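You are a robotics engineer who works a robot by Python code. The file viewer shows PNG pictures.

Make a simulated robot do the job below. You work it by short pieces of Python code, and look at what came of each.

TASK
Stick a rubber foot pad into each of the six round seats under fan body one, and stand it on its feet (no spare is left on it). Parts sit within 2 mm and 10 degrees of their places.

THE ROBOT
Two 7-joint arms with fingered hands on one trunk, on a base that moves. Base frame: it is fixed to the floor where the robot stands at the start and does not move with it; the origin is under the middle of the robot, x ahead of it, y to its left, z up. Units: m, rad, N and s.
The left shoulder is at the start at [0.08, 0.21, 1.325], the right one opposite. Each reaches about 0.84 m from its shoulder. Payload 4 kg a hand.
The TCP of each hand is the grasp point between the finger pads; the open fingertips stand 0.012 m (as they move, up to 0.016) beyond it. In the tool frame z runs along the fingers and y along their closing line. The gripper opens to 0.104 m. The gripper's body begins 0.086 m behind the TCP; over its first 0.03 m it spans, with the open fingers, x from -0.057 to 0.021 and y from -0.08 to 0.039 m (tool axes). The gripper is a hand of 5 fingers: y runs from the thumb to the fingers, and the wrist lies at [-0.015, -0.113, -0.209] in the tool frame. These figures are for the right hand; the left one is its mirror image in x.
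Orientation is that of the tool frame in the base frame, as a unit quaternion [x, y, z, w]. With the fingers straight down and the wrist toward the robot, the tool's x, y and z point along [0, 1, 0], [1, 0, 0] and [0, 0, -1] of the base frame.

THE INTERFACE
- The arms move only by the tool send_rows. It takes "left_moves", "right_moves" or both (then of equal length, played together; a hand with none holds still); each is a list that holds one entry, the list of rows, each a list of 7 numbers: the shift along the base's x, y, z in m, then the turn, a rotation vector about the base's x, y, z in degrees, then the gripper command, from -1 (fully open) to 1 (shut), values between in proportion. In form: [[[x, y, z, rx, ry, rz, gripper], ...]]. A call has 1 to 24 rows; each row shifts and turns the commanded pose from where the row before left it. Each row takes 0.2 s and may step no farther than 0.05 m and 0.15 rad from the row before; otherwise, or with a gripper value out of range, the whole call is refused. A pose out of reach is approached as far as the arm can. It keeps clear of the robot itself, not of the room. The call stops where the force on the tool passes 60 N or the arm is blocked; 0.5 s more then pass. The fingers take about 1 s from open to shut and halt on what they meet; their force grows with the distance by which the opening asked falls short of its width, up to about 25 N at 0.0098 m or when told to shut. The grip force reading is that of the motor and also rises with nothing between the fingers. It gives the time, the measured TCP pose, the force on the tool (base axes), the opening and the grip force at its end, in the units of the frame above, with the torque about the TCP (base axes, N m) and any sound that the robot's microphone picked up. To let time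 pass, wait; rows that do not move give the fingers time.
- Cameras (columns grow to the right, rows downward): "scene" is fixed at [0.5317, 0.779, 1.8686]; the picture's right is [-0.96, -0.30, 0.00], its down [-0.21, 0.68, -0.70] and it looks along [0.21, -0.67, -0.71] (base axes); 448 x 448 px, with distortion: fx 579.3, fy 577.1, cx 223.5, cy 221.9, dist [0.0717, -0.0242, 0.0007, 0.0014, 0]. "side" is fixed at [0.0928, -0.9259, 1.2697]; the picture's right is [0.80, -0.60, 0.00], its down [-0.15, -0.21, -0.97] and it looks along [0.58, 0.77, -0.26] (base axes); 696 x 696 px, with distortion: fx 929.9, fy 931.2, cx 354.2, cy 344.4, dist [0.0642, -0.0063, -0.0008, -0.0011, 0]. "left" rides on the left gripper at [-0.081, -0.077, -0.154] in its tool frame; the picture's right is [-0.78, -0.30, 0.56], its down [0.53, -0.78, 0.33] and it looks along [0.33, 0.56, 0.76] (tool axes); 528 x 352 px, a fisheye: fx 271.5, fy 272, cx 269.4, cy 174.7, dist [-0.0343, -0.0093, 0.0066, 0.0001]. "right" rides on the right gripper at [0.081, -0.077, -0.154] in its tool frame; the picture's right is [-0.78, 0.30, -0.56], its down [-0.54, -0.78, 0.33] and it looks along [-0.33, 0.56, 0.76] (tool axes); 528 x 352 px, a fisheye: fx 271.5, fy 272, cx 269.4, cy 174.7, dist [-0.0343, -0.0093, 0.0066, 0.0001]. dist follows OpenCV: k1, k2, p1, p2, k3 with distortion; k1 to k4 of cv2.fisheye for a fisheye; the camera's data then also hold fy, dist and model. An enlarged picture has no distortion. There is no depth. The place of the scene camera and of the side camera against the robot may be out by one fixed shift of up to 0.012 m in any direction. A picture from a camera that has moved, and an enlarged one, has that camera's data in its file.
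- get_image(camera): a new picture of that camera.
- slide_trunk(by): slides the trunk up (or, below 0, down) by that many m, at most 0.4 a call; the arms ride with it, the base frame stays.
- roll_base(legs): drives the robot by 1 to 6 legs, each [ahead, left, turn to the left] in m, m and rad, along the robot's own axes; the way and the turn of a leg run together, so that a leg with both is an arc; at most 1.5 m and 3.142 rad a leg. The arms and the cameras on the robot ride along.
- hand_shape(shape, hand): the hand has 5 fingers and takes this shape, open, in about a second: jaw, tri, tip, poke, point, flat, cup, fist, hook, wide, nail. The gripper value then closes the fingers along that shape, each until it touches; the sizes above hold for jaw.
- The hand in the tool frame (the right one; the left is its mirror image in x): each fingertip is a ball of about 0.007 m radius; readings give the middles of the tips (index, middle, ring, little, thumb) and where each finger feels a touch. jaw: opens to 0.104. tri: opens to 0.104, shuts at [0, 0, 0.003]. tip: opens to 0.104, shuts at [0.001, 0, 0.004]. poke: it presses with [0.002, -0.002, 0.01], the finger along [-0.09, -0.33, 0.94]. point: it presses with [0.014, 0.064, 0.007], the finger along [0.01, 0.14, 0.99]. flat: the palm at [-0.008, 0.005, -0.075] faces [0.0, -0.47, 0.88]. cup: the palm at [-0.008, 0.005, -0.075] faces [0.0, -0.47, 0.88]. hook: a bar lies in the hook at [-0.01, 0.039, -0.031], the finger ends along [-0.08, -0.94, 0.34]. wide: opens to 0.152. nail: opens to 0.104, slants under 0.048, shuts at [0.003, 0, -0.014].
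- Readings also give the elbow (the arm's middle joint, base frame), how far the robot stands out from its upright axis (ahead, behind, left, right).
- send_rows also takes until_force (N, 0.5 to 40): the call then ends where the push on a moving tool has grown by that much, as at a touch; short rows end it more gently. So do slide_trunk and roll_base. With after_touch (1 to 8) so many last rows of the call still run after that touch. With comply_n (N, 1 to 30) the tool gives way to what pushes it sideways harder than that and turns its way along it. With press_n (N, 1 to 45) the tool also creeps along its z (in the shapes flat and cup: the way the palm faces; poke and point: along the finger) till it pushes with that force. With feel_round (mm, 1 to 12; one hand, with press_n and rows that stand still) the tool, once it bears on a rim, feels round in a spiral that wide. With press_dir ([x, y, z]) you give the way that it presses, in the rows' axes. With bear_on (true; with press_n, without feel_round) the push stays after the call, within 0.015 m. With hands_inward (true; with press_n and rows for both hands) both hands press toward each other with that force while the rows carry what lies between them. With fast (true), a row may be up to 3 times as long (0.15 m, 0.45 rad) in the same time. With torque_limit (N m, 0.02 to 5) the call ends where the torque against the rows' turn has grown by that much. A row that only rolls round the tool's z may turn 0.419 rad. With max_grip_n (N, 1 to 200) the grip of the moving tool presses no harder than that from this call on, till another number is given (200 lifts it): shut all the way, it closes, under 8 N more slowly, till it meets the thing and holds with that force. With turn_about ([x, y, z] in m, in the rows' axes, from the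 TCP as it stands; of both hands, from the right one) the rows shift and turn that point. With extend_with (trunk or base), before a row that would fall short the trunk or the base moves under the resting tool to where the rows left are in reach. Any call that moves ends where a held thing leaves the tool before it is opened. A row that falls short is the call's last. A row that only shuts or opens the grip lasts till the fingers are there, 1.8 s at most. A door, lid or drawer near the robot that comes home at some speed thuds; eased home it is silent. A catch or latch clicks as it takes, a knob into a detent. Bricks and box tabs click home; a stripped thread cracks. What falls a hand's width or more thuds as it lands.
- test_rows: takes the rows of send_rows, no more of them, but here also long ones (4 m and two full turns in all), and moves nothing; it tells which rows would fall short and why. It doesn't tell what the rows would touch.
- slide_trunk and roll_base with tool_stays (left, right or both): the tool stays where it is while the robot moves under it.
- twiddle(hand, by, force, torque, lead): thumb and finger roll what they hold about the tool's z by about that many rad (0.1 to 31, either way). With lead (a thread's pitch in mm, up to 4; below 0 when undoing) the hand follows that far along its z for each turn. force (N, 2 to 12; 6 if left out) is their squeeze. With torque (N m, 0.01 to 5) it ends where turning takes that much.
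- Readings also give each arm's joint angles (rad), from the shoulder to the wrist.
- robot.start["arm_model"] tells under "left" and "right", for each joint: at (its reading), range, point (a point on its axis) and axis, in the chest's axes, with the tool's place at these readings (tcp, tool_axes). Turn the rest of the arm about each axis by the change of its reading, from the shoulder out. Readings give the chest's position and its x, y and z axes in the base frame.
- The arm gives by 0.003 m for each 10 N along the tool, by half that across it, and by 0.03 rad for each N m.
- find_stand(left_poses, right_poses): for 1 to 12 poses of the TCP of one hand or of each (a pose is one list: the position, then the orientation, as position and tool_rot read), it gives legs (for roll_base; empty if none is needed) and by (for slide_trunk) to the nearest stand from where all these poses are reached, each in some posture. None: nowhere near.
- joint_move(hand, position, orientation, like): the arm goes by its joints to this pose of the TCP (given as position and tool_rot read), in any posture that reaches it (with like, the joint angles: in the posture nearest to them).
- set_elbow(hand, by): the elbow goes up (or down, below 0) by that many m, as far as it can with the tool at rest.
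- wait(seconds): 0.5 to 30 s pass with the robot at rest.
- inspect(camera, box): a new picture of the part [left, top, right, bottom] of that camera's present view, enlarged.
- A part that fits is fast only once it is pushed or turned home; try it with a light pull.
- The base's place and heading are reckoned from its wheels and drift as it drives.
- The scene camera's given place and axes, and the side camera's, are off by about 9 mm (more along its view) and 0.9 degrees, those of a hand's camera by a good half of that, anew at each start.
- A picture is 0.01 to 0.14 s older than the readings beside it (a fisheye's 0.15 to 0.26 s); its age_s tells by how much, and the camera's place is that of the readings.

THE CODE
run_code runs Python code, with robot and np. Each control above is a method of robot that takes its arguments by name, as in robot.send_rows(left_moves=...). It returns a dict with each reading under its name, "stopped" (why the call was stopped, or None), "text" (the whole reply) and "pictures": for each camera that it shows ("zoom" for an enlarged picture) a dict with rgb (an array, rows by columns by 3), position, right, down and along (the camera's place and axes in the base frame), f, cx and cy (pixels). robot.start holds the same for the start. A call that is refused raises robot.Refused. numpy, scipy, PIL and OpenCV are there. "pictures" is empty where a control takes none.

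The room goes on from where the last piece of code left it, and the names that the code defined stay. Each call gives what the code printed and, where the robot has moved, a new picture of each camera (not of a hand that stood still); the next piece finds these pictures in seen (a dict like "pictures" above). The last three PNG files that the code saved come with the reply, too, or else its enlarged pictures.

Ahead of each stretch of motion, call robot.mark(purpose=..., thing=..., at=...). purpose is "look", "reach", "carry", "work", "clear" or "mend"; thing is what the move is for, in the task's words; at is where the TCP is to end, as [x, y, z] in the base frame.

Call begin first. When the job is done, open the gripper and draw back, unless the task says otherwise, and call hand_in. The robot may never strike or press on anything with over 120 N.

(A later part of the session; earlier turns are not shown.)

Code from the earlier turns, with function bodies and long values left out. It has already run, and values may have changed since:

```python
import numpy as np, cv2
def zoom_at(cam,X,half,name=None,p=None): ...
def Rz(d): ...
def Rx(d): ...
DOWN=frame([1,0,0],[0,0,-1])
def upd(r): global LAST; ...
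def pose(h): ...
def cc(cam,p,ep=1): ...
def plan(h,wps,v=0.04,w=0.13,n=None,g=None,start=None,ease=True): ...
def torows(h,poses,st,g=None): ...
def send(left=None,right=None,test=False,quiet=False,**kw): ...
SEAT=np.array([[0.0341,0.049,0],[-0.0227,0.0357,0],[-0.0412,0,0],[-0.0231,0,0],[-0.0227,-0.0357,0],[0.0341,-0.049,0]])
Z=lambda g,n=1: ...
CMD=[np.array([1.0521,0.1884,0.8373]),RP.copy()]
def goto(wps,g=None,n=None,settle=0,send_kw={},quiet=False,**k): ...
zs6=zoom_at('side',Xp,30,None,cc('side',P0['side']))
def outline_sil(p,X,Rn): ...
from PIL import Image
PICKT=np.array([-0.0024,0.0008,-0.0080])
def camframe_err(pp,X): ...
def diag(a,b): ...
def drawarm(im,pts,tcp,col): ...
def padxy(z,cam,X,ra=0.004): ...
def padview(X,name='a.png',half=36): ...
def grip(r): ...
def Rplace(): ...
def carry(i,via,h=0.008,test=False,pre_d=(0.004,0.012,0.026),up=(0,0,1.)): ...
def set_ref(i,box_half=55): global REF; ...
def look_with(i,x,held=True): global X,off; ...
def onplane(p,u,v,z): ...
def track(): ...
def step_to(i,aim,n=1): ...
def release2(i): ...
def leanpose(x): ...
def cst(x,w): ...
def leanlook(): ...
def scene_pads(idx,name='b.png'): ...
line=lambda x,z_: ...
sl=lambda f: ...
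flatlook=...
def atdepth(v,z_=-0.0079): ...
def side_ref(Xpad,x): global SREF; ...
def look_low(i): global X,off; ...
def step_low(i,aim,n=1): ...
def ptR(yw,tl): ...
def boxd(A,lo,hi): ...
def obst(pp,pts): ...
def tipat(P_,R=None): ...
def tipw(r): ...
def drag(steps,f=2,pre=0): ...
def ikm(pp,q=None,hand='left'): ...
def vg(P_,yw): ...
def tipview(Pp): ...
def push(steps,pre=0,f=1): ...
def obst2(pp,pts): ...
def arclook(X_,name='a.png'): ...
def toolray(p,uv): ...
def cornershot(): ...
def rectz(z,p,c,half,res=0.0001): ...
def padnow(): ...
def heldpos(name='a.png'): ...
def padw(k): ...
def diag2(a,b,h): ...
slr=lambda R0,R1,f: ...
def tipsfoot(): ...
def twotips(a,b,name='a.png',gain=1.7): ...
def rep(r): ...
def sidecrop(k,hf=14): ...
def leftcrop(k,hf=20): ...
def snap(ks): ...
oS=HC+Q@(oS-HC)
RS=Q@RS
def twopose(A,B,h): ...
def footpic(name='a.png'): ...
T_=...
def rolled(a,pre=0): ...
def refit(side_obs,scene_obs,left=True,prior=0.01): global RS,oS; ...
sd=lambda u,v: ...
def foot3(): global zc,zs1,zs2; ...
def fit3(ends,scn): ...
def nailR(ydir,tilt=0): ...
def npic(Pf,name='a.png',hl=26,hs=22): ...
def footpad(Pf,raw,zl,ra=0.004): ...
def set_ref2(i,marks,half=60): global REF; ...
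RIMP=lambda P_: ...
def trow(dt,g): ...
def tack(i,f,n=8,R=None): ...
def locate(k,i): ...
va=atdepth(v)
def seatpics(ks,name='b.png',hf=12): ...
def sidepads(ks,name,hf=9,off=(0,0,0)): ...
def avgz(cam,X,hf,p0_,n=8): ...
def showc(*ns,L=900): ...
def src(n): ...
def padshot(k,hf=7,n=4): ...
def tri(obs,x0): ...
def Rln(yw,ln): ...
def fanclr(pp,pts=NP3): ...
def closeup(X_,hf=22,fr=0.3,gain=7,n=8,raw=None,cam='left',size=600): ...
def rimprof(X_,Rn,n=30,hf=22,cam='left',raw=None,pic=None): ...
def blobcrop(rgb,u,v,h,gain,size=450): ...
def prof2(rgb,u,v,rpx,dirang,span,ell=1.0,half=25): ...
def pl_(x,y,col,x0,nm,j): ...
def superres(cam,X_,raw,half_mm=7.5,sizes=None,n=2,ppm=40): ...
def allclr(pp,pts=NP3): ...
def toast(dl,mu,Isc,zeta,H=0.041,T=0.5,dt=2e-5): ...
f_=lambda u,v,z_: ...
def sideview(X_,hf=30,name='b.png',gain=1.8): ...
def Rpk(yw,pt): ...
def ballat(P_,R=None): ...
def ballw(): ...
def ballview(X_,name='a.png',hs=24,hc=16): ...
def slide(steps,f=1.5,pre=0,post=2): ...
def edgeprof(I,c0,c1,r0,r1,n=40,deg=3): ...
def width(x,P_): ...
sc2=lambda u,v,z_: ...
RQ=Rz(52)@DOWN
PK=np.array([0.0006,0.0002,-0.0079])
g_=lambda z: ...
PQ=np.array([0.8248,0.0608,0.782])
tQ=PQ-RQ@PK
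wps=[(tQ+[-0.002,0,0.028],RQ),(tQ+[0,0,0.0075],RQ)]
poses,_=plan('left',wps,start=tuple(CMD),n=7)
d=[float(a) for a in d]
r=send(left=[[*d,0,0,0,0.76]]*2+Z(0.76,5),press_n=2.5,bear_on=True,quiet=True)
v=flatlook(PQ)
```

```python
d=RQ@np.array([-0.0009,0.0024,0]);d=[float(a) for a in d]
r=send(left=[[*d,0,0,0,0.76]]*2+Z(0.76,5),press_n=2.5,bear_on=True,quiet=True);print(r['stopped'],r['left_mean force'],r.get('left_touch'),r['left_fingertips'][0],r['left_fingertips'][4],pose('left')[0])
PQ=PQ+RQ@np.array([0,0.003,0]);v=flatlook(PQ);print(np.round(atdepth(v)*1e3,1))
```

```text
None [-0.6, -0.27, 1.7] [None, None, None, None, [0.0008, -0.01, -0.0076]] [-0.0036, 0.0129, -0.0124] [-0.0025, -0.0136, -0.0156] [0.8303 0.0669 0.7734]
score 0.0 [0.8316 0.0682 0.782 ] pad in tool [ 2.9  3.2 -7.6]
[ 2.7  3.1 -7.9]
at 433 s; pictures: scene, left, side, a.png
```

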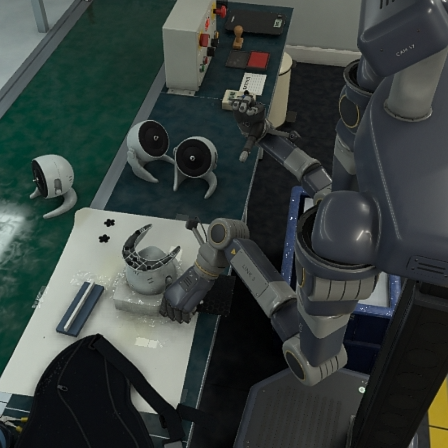

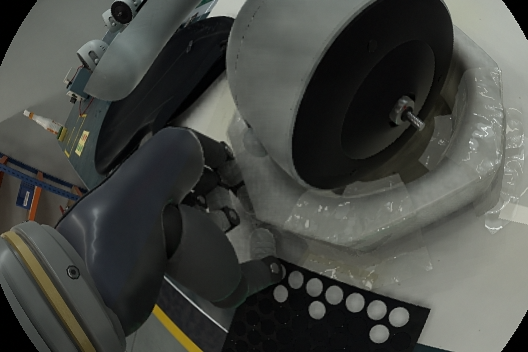

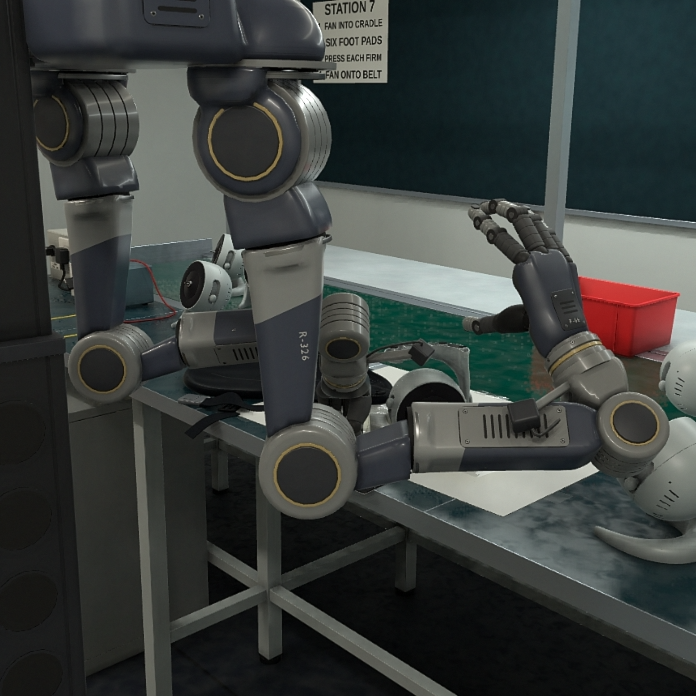

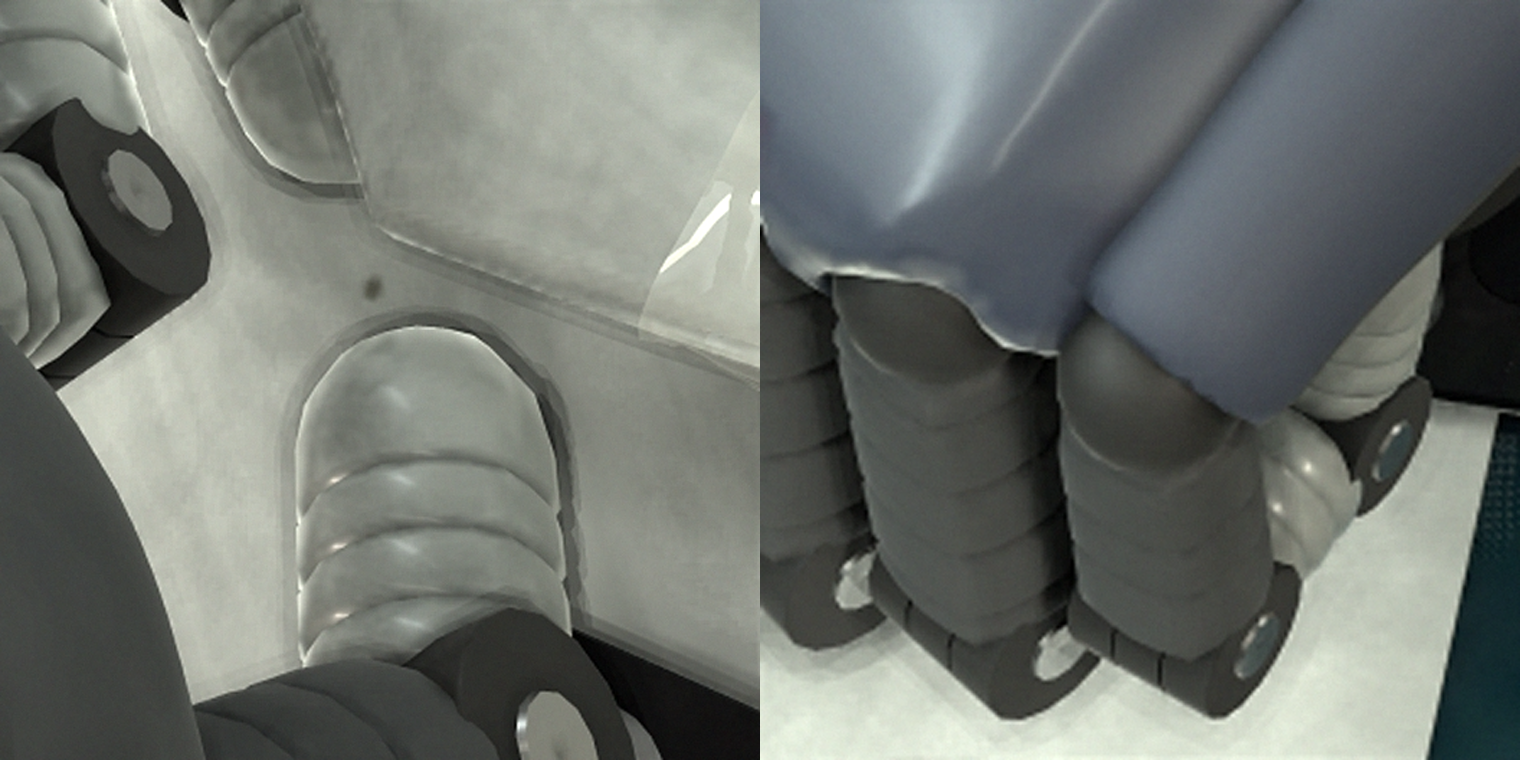

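```python
PQ=np.array([0.8245,0.0606,0.782]);RQ2=Rz(72)@DOWN;tQ=PQ-RQ2@np.array([0.0008,-0.0008,-0.0079])
CMD[0]=pose('left')[0].copy()+[0,0,-0.0007];p0=CMD[0].copy()
poses=[(p0+[0,0,0.003],RQ),(p0*0.75+0.25*tQ+[0,0,0.006],slr(RQ,RQ2,0.25)),(p0*0.4+0.6*tQ+[0,0,0.007],slr(RQ,RQ2,0.58)),(p0*0.1+0.9*tQ+[0,0,0.0065],slr(RQ,RQ2,0.88)),(tQ+[0,0,0.0055],RQ2)]
cl=[allclr(q) for q in poses];print(cl[-1],allclr((tQ,RQ2)))
rows=torows('left',poses,tuple(CMD),0.76);t=robot.test_rows(left_moves=[rows])['text'];print(t[:30])
if t.startswith('every') and min(c['foot'] for c in cl)>12:
    robot.mark(purpose='mend',thing='rubber foot pad',at=[float(a) for a in tQ])
    r=send(left=rows+Z(0.76,3),quiet=True);CMD[0],CMD[1]=poses[-1];grip(r)
    v=flatlook(PQ)
```

```text
{'foot': 19, 'head': 32, 'knob': 29, 'cradle': 10, 'bench': 3} {'foot': 16, 'head': 31, 'knob': 29, 'cradle': 10, 'bench': -1}
every row is in reach
left fin
None 0.0127 0.1 None [-1.1, 0.4, 0.7] [-0.0036, 0.0129, -0.0124] [-0.0031, -0.0137, -0.0149] [0.8255 0.0594 0.7798]
score 0.1 [0.824  0.0592 0.782 ] pad in tool [ 2.3  0.3 -1. ]
at 435 s; pictures: scene, left, side, a.png
```

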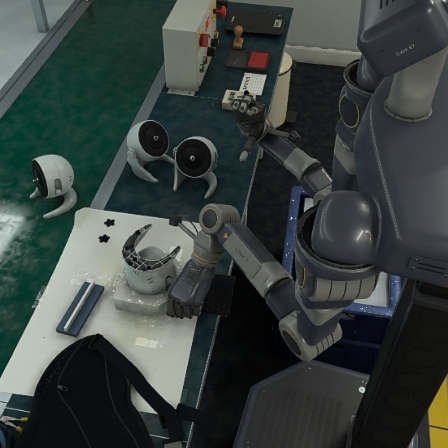

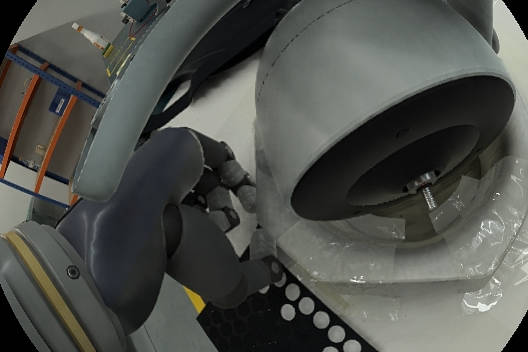

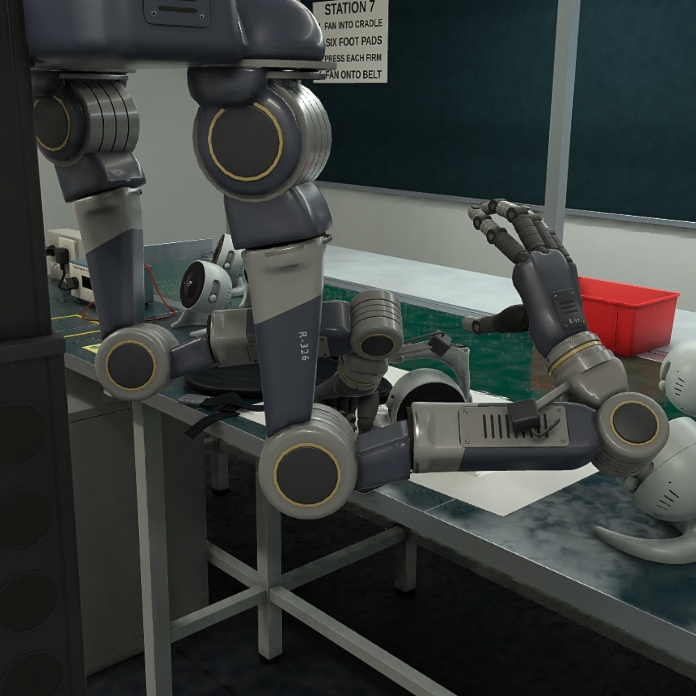

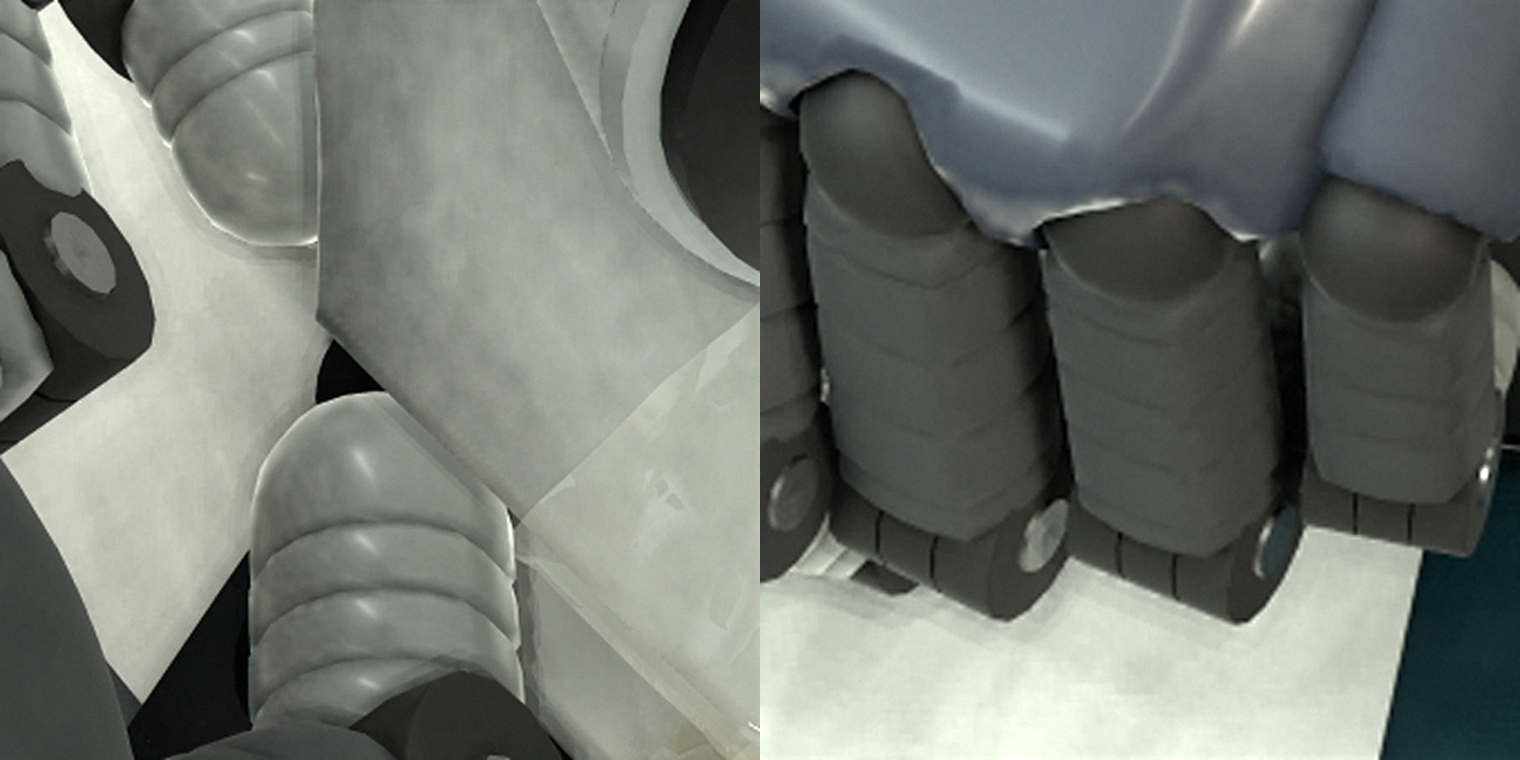

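```python
d=RQ2@np.array([0.0013,0.0008,0.004])
r=goto([(CMD[0]+d,RQ2)],g=0.76,n=2,settle=1,quiet=True)
r=send(left=Z(0.76,6),press_n=2.8,bear_on=True,quiet=True);print(r['stopped'],r['left_mean force'],r.get('left_touch'),r['left_fingertips'][0],r['left_fingertips'][4],pose('left')[0])
def arcview(X_,name='a.png',ra=0.004):
    raw=cc('left',robot.get_image(camera='left')['pictures']['left']);z=zoom_at('left',X_,30,None,raw);p=cc('left',z);Xs,sc_=padxy(z,'left',X_,ra)
    v=camframe_err(raw,Xs)+PICKT-[-0.0013,0.0019,0.0006];print('score',round(float(sc_),2),np.round(Xs,4),'pad in tool',np.round(v*1e3,1),'at nail depth',np.round(atdepth(v)*1e3,1))
    im=cv2.resize(np.clip(z['rgb']*2.4,0,255).astype(np.uint8),None,fx=2,fy=2,interpolation=cv2.INTER_CUBIC)
    for u,w in outline_sil(p,Xs,np.eye(3))[0][::3]: cv2.circle(im,(int((u+.5)*2),int((w+.5)*2)),1,(255,0,0),-1)
    Image.fromarray(im).save(name);return v
v=arcview(PQ)
```

```text
None [0.65, -0.21, 1.66] [None, None, None, None, [0.0017, -0.0157, -0.0079]] [-0.0036, 0.0129, -0.0124] [-0.0022, -0.0144, -0.0147] [0.8239 0.0609 0.7748]
score 0.13 [0.8247 0.0592 0.782 ] pad in tool [ 0.8 -0.7 -6.3] at nail depth [-0.1 -1.5 -7.9]
at 437 s; pictures: scene, left, side, a.png
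```

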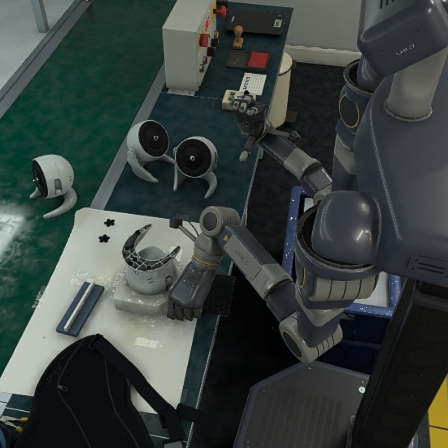

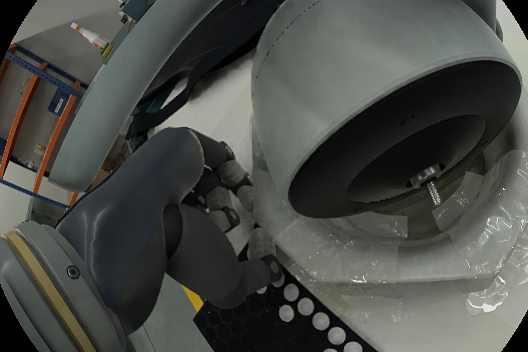

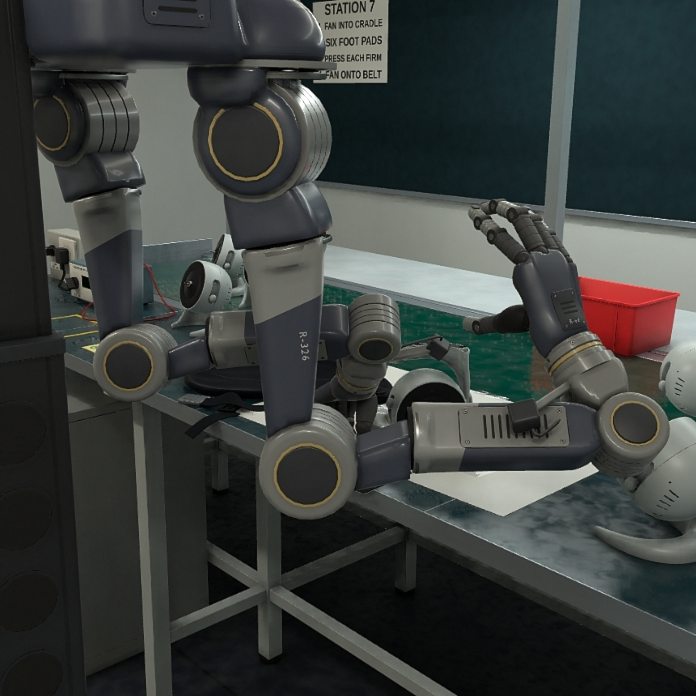

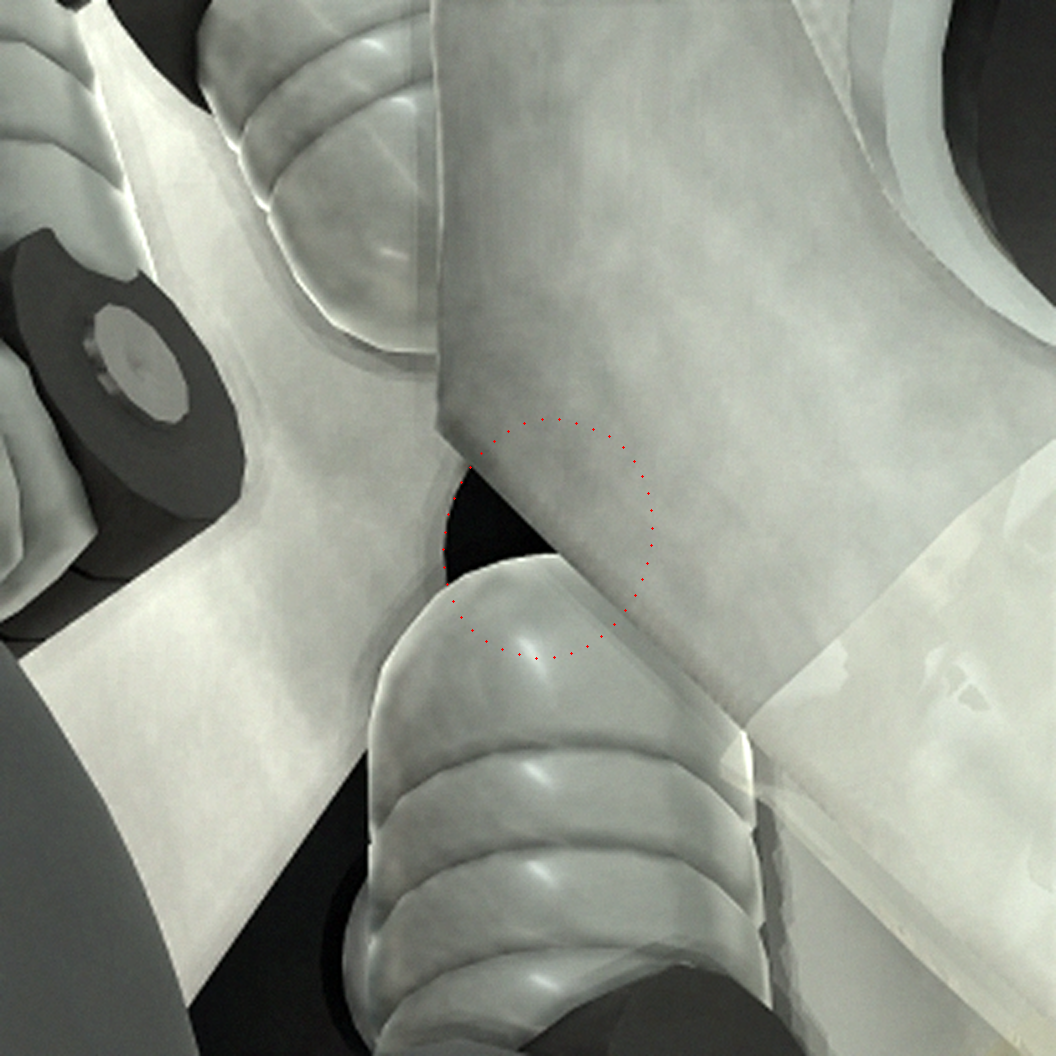

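```python
d=RQ2@np.array([-0.0021,0.0,0]);d=[float(a) for a in d]
r=send(left=[[*d,0,0,0,0.76]]+Z(0.76,7),press_n=3,bear_on=True,quiet=True);print(r['stopped'],r['left_mean force'],r.get('left_touch'),r['left_fingertips'][0],r['left_fingertips'][4],pose('left')[0])
v=arcview(PQ)
```

```text
None [-0.02, 0.07, 2.58] [[-0.0058, 0.0156, -0.0068], None, None, None, [-0.0021, -0.0136, -0.0068]] [-0.0035, 0.0123, -0.0138] [-0.0022, -0.0144, -0.0147] [0.8265 0.0601 0.7736]
score 0.13 [0.8244 0.0595 0.782 ] pad in tool [ 2.3 -1.6 -8.8] at nail depth [ 2.8 -1.1 -7.9]
at 439 s; pictures: scene, side, a.png
```

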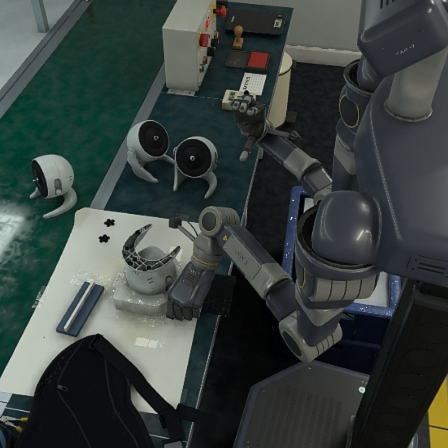

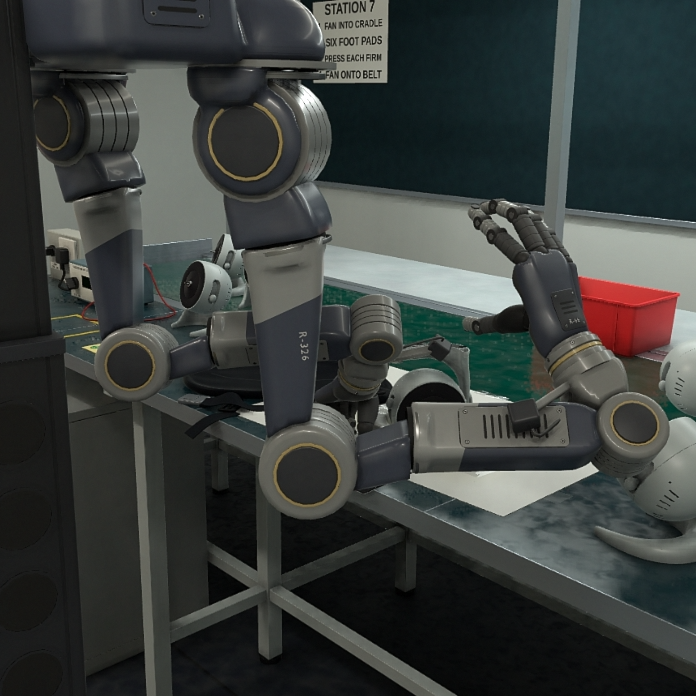

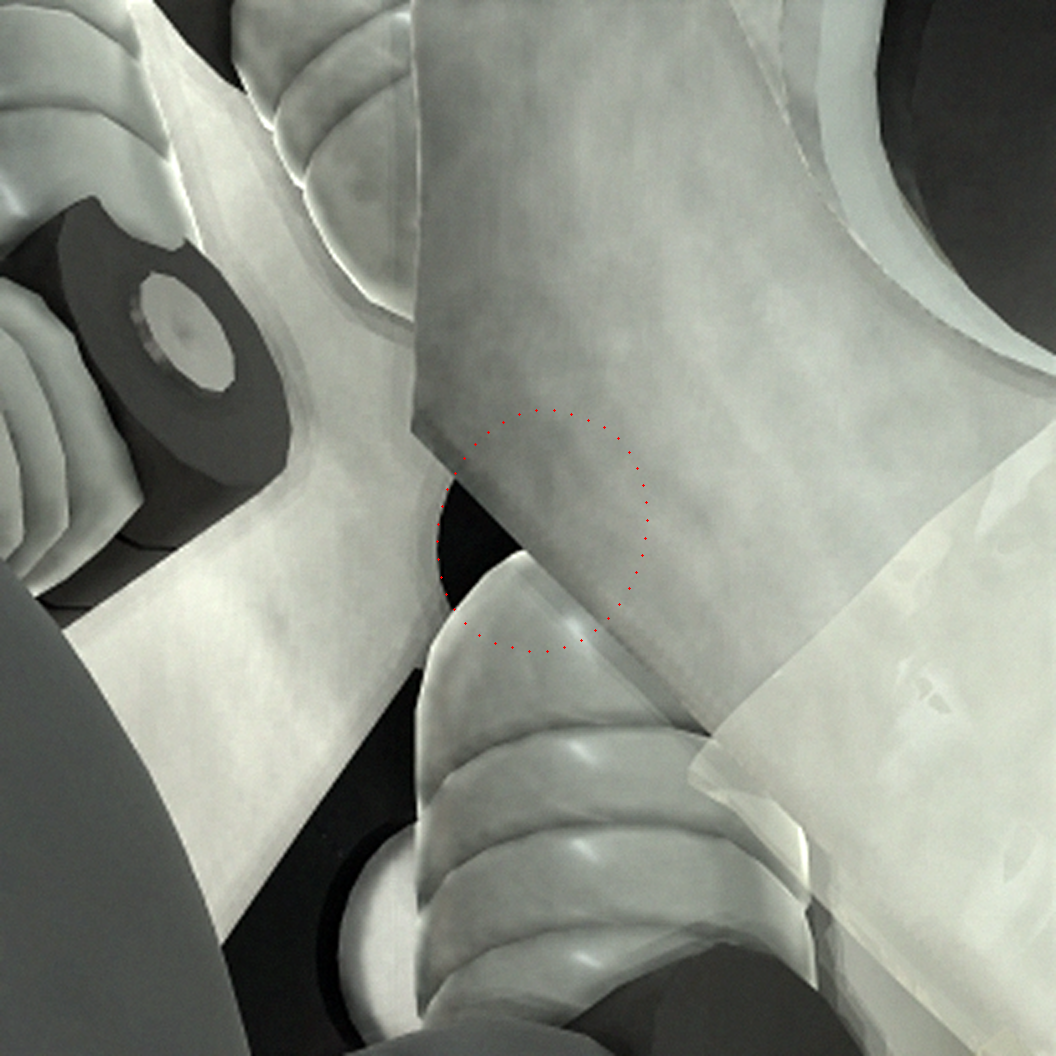

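```python
d=RQ2@np.array([0.0007,0.0002,0]);d=[float(a) for a in d]
r=send(left=[[*d,0,0,0,0.82]]*2+Z(0.82,2),press_n=2.6,bear_on=True,max_grip_n=5,quiet=True);print(r['stopped'],r['left_opening'],r['left_mean force'],r.get('left_touch'),r['left_fingertips'][0],r['left_fingertips'][4])
v=arcview(PQ,'b.png');va=atdepth(v)
T_=r.get('left_touch') or [None]*5
if T_[0] and T_[4] and -0.0003<va[0]<0.0024:
    r=send(left=Z(0.91,3),max_grip_n=5,press_n=2.6,quiet=True);grip(r);v=arcview(PQ)
```

```text
Traceback (most recent call last):
  File "code344", line 2, in <module>
    r=send(left=[[*d,0,0,0,0.82]]*2+Z(0.82,2),press_n=2.6,bear_on=True,max_grip_n=5,quiet=True);print(r['stopped'],r['left_opening'],r['left_mean force'],r.get('left_touch'),r['left_fingertips'][0],r['left_fingertips'][4])
                                                                                                                                     ~^^^^^^^^^^^^^^^^^^^
KeyError: 'left_mean force'
at 440 s; pictures: scene, left, side
```

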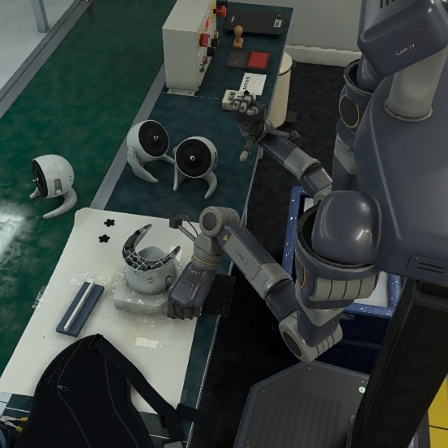

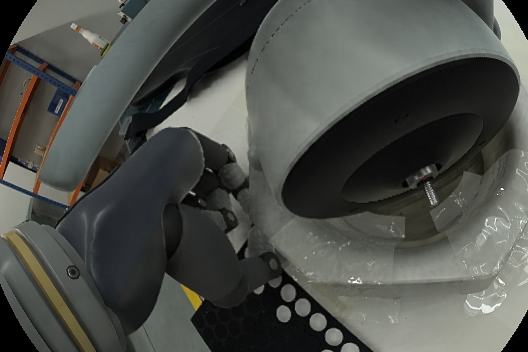

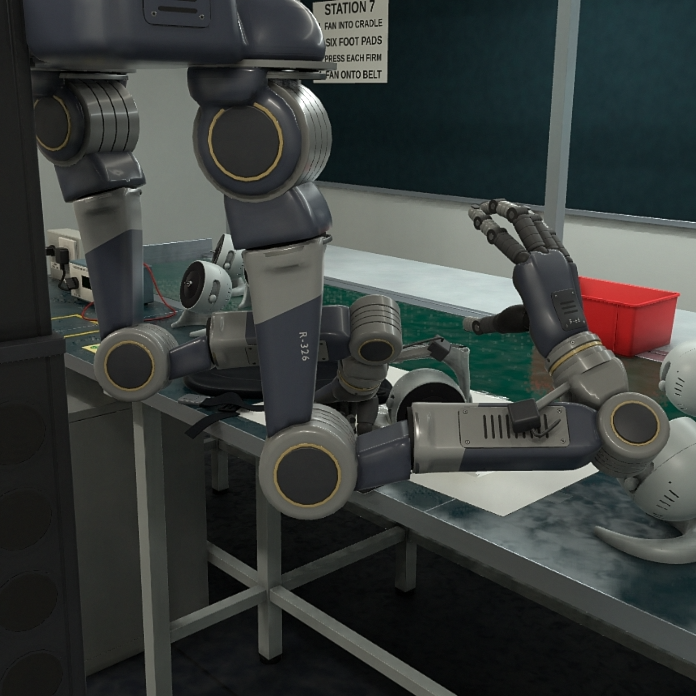

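```python
print(r['stopped']);print('\n'.join(l for l in r['text'].split('\n') if not l.startswith('right')))
v=arcview(PQ)
```

```text
stopped in row 3 (left hand): the held thing left the tool; the commanded pose is now the measured one
clock: 439.5
left_position: [0.8251, 0.0585, 0.773]
left_tool_rot: [0.159, 0.987, 0.0, -0.003]
left_wrist_force: [-0.7, -2.3, 1.2]
left_ft_torque: [0.04, -0.02, 0.02]
left_opening: 0.0087
left_grip_force: 4.9
left_shape: nail
left_fingertips: [[-0.0047, 0.0095, -0.0151], [0.0095, -0.0043, -0.0539], [0.0254, -0.0071, -0.0603], [0.0372, -0.0086, -0.0678], [-0.0034, -0.012, -0.0165]]
left_touch: [-, -, -, -, [0.0009, -0.0057, -0.0079]]
left_joint angles: [-1.19, 0.321, 0.532, 1.382, -0.789, -1.854, 1.803]
left_elbow: [0.5395, 0.1405, 0.9383]
left joints allow a turn about the tool's z of: [3.491, -1.745]
trunk travel left (down, up): [-0.603, 0.237]
robot x, y, heading: [0.4413, 0.0058, -0.005]
stands out: [0.42, 0.27, 0.292, 0.48]
chest position: [0.4417, 0.0052, 1.2277]
chest axes: [[1.0, -0.0048, -0.0015], [0.0048, 1.0, 0.0014], [0.0015, -0.0014, 1.0]]
stopped in row 3 (left hand): the held thing left the tool; the commanded pose is now the measured one
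score 0.01 [0.8257 0.0617 0.782 ] pad in tool [ 1.4  2.  -7.9] at nail depth [ 1.4  2.  -7.9]
at 440 s; pictures: a.png
```

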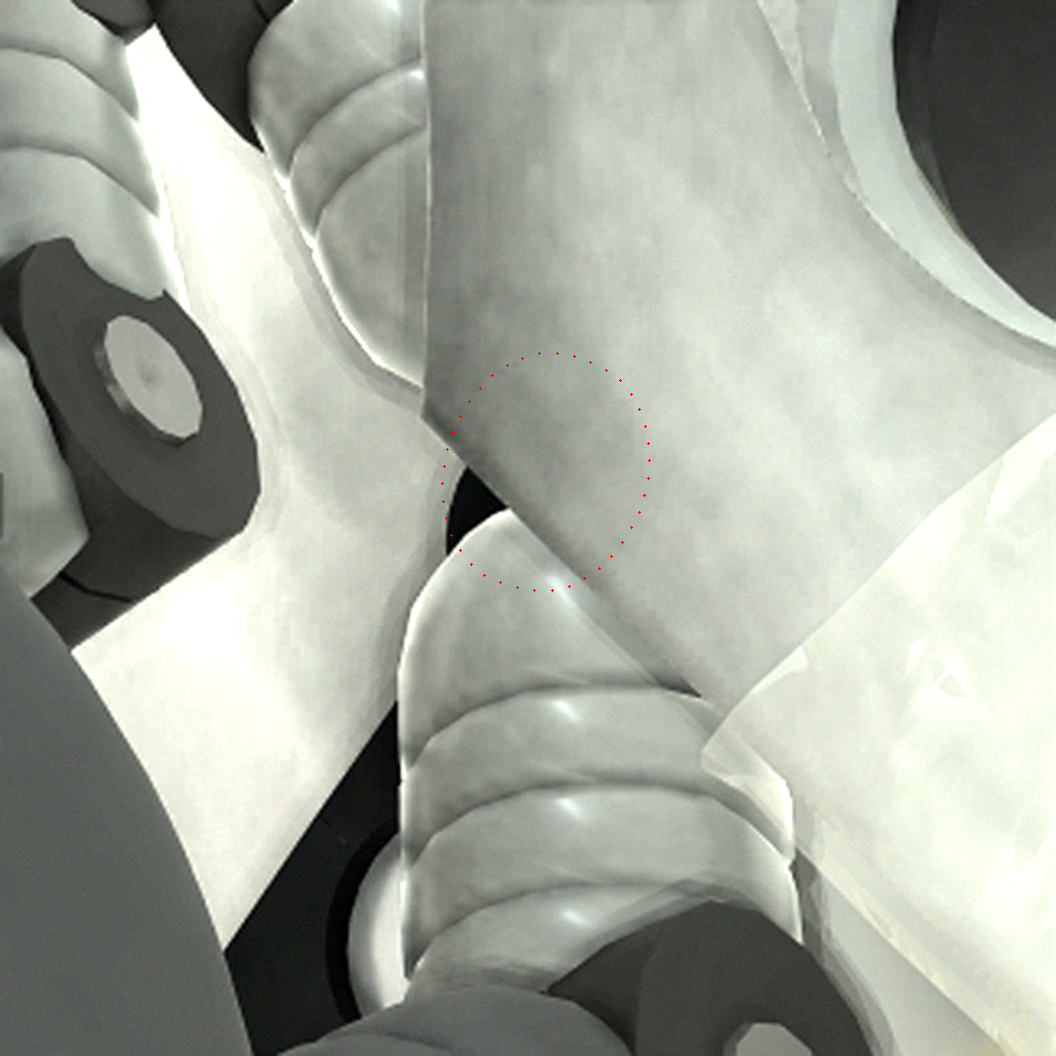

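```python
r=send(left=Z(0.82,4),press_n=2.6,bear_on=True,max_grip_n=5,quiet=True);grip(r)
r=send(left=Z(0.91,3),max_grip_n=5,press_n=2.6,quiet=True);grip(r);v=arcview(PQ)
```

```text
None 0.0098 0.1 [[-0.0057, 0.015, -0.0069], None, None, None, None] [0.2, 0.5, 2.8] [-0.0038, 0.0124, -0.0138] [-0.0027, -0.0136, -0.0154] [0.8252 0.0616 0.7733]
stopped in row 3 (left hand): the held thing left the tool; the commanded pose is now the measured one 0.0057 4.8 None [-0.3, -0.6, 0.2] [-0.004, 0.0067, -0.0146] [-0.002, -0.0108, -0.0163] [0.8253 0.0599 0.7737]
score 0.03 [0.8262 0.0608 0.782 ] pad in tool [ 0.7  1.1 -9.4] at nail depth [ 1.5  1.9 -7.9]
at 442 s; pictures: scene, side, a.png
```

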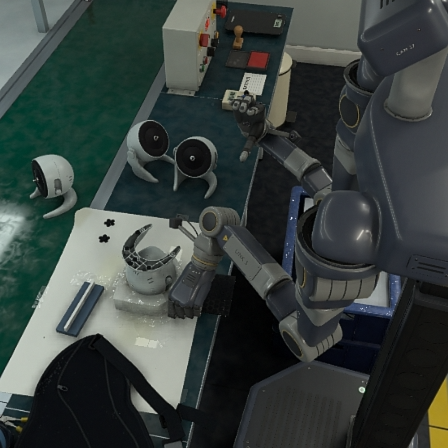

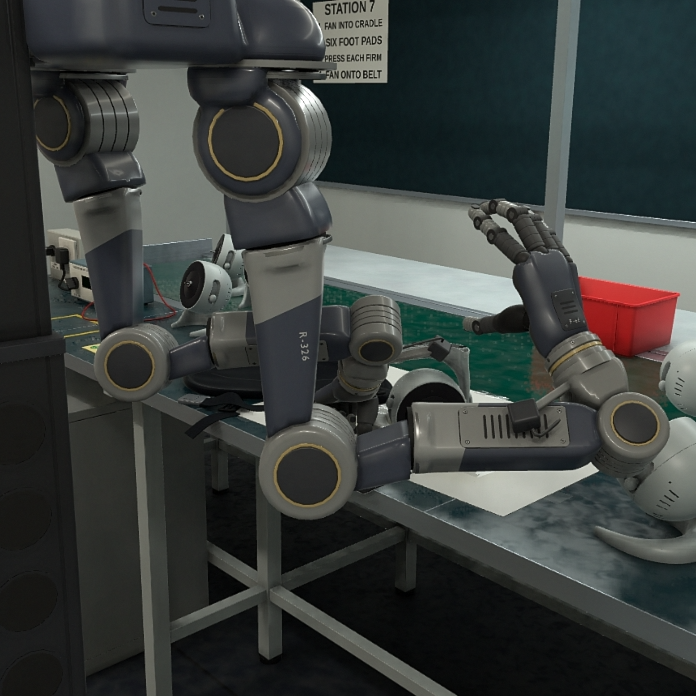

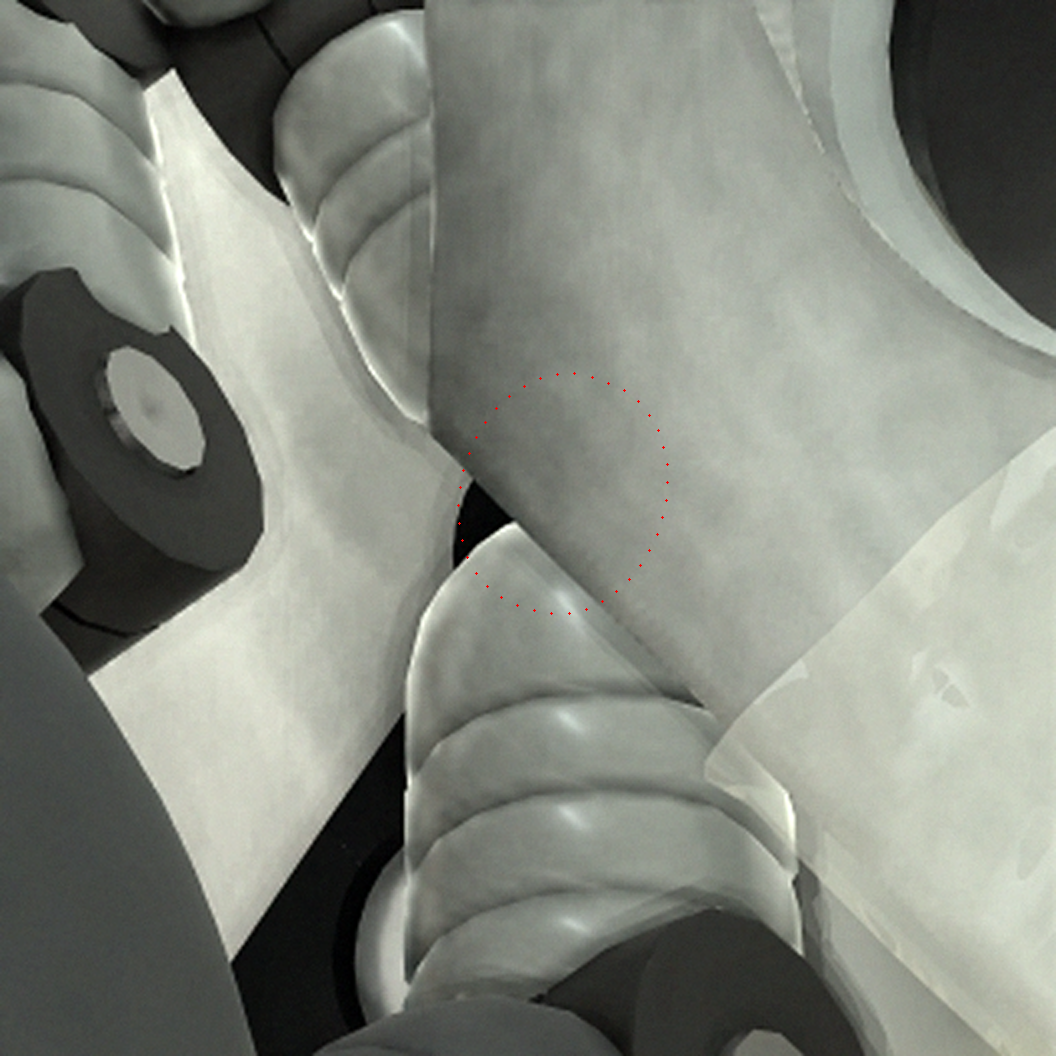

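```python
r=send(left=Z(1.0,2),max_grip_n=5,quiet=True);grip(r)
CMD[0],CMD[1]=pose('left')[0].copy(),RQ2
robot.mark(purpose='carry',thing='rubber foot pad',at=[float(a) for a in oS+RS@(SEAT[0]+[0,0,0.006])])
poses=[(CMD[0]+[-d*0.4,0,d],RQ2) for d in(0.0015,0.0035,0.0075)]
r=send(left=torows('left',poses,tuple(CMD),1)+Z(1,3),quiet=True,max_grip_n=5);CMD[0],CMD[1]=poses[-1];grip(r)
h1=heldpos()
Image.fromarray(cv2.resize(np.clip(zs6['rgb'][120:480,100:600]*1.7,0,255).astype(np.uint8),None,fx=2,fy=2,interpolation=cv2.INTER_CUBIC)).save('b.png')
```

```text
None 0.0004 5.3 [[-0.0034, 0.0036, -0.0102], None, None, None, [0.0005, -0.0017, -0.0098]] [0.2, -3.2, 1.3] [-0.0036, 0.0049, -0.0143] [-0.0017, -0.0074, -0.0152] [0.8253 0.0601 0.774 ]
None 0.0 4.8 None [-0.1, 0.8, 0.2] [-0.0039, 0.0053, -0.0143] [-0.0021, -0.0064, -0.0152] [0.8234 0.0613 0.782 ]
held pad score 0.0 tool xy mm [2.  3.2]
at 445 s; pictures: scene, left, side, a.png, b.png
```

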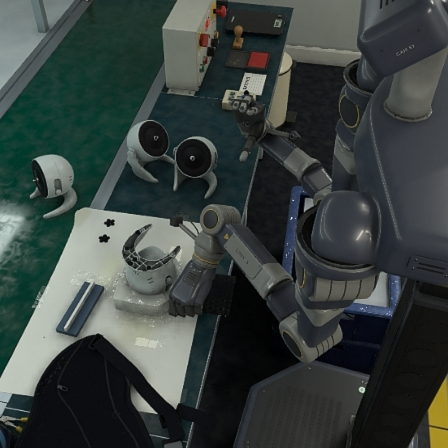

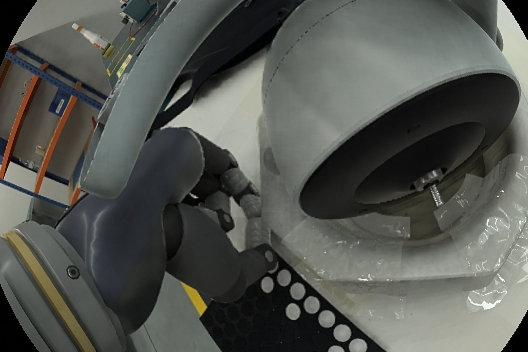

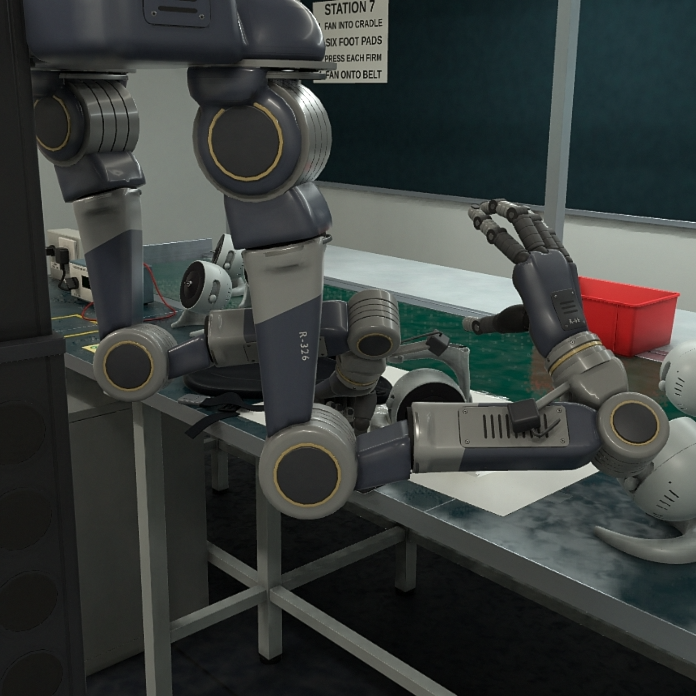

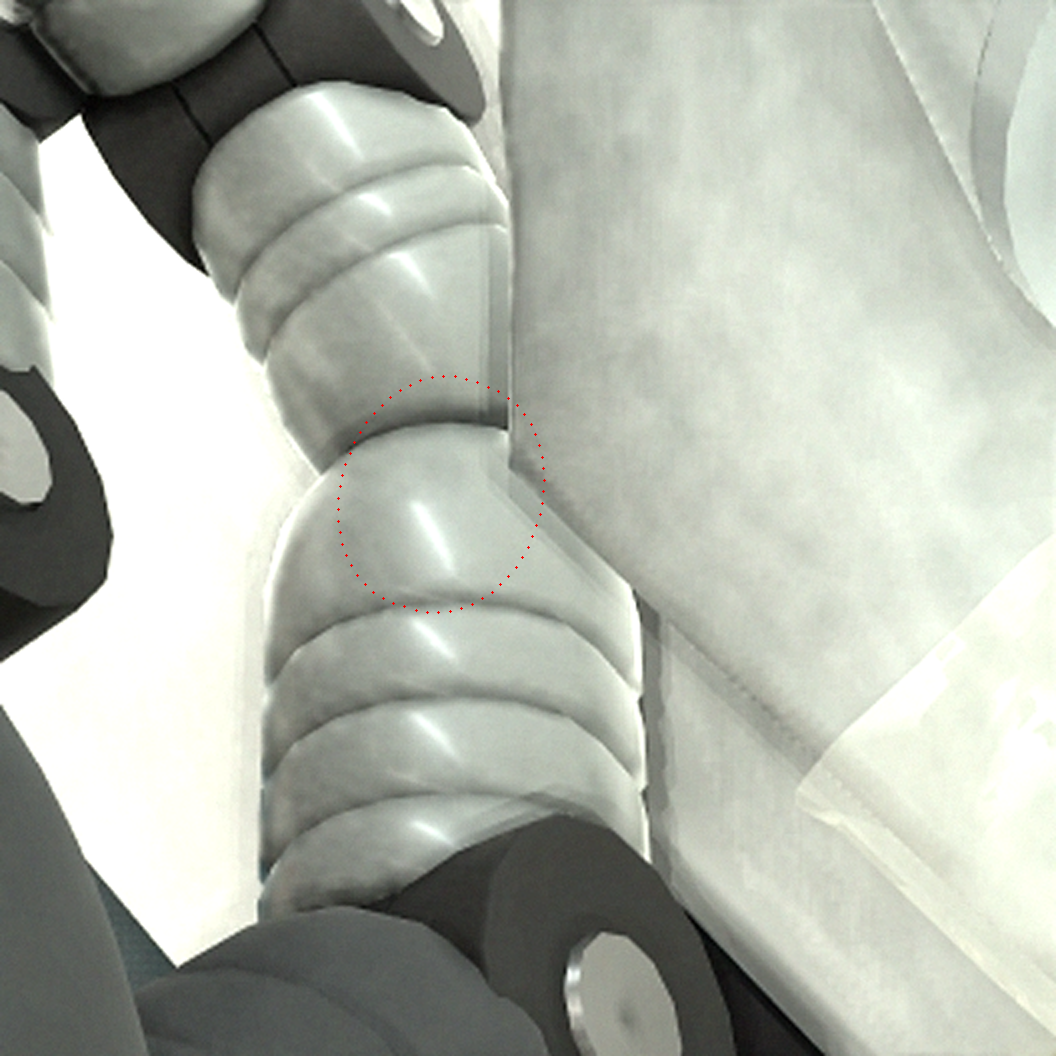

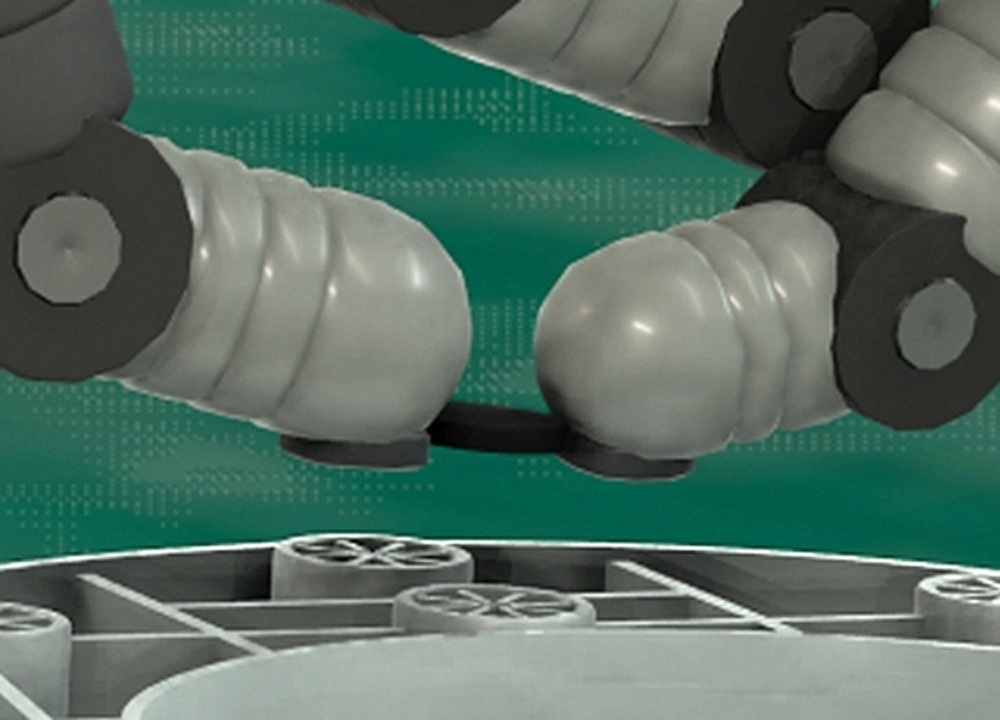

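```python
RQ3=RQ2@Rx(-2)
robot.mark(purpose='mend',thing='rubber foot pad',at=[float(a) for a in PQ-RQ3@PK])
r=goto([(CMD[0]+[0.0012,0,-0.001],RQ3)],g=0.76,n=2,settle=3,quiet=True);grip(r)
v=arcview(PQ,ra=0.006)
```

```text
None 0.0122 0.0 None [-0.9, -0.3, 0.0] [-0.0023, 0.0135, -0.0127] [-0.0028, -0.0136, -0.015] [0.8241 0.0595 0.7792]
score 0.31 [0.827  0.0653 0.782 ] pad in tool [-0.1  5.6 -3. ] at nail depth [-2.7  2.9 -7.9]
at 446 s; pictures: scene, left, side, a.png
```

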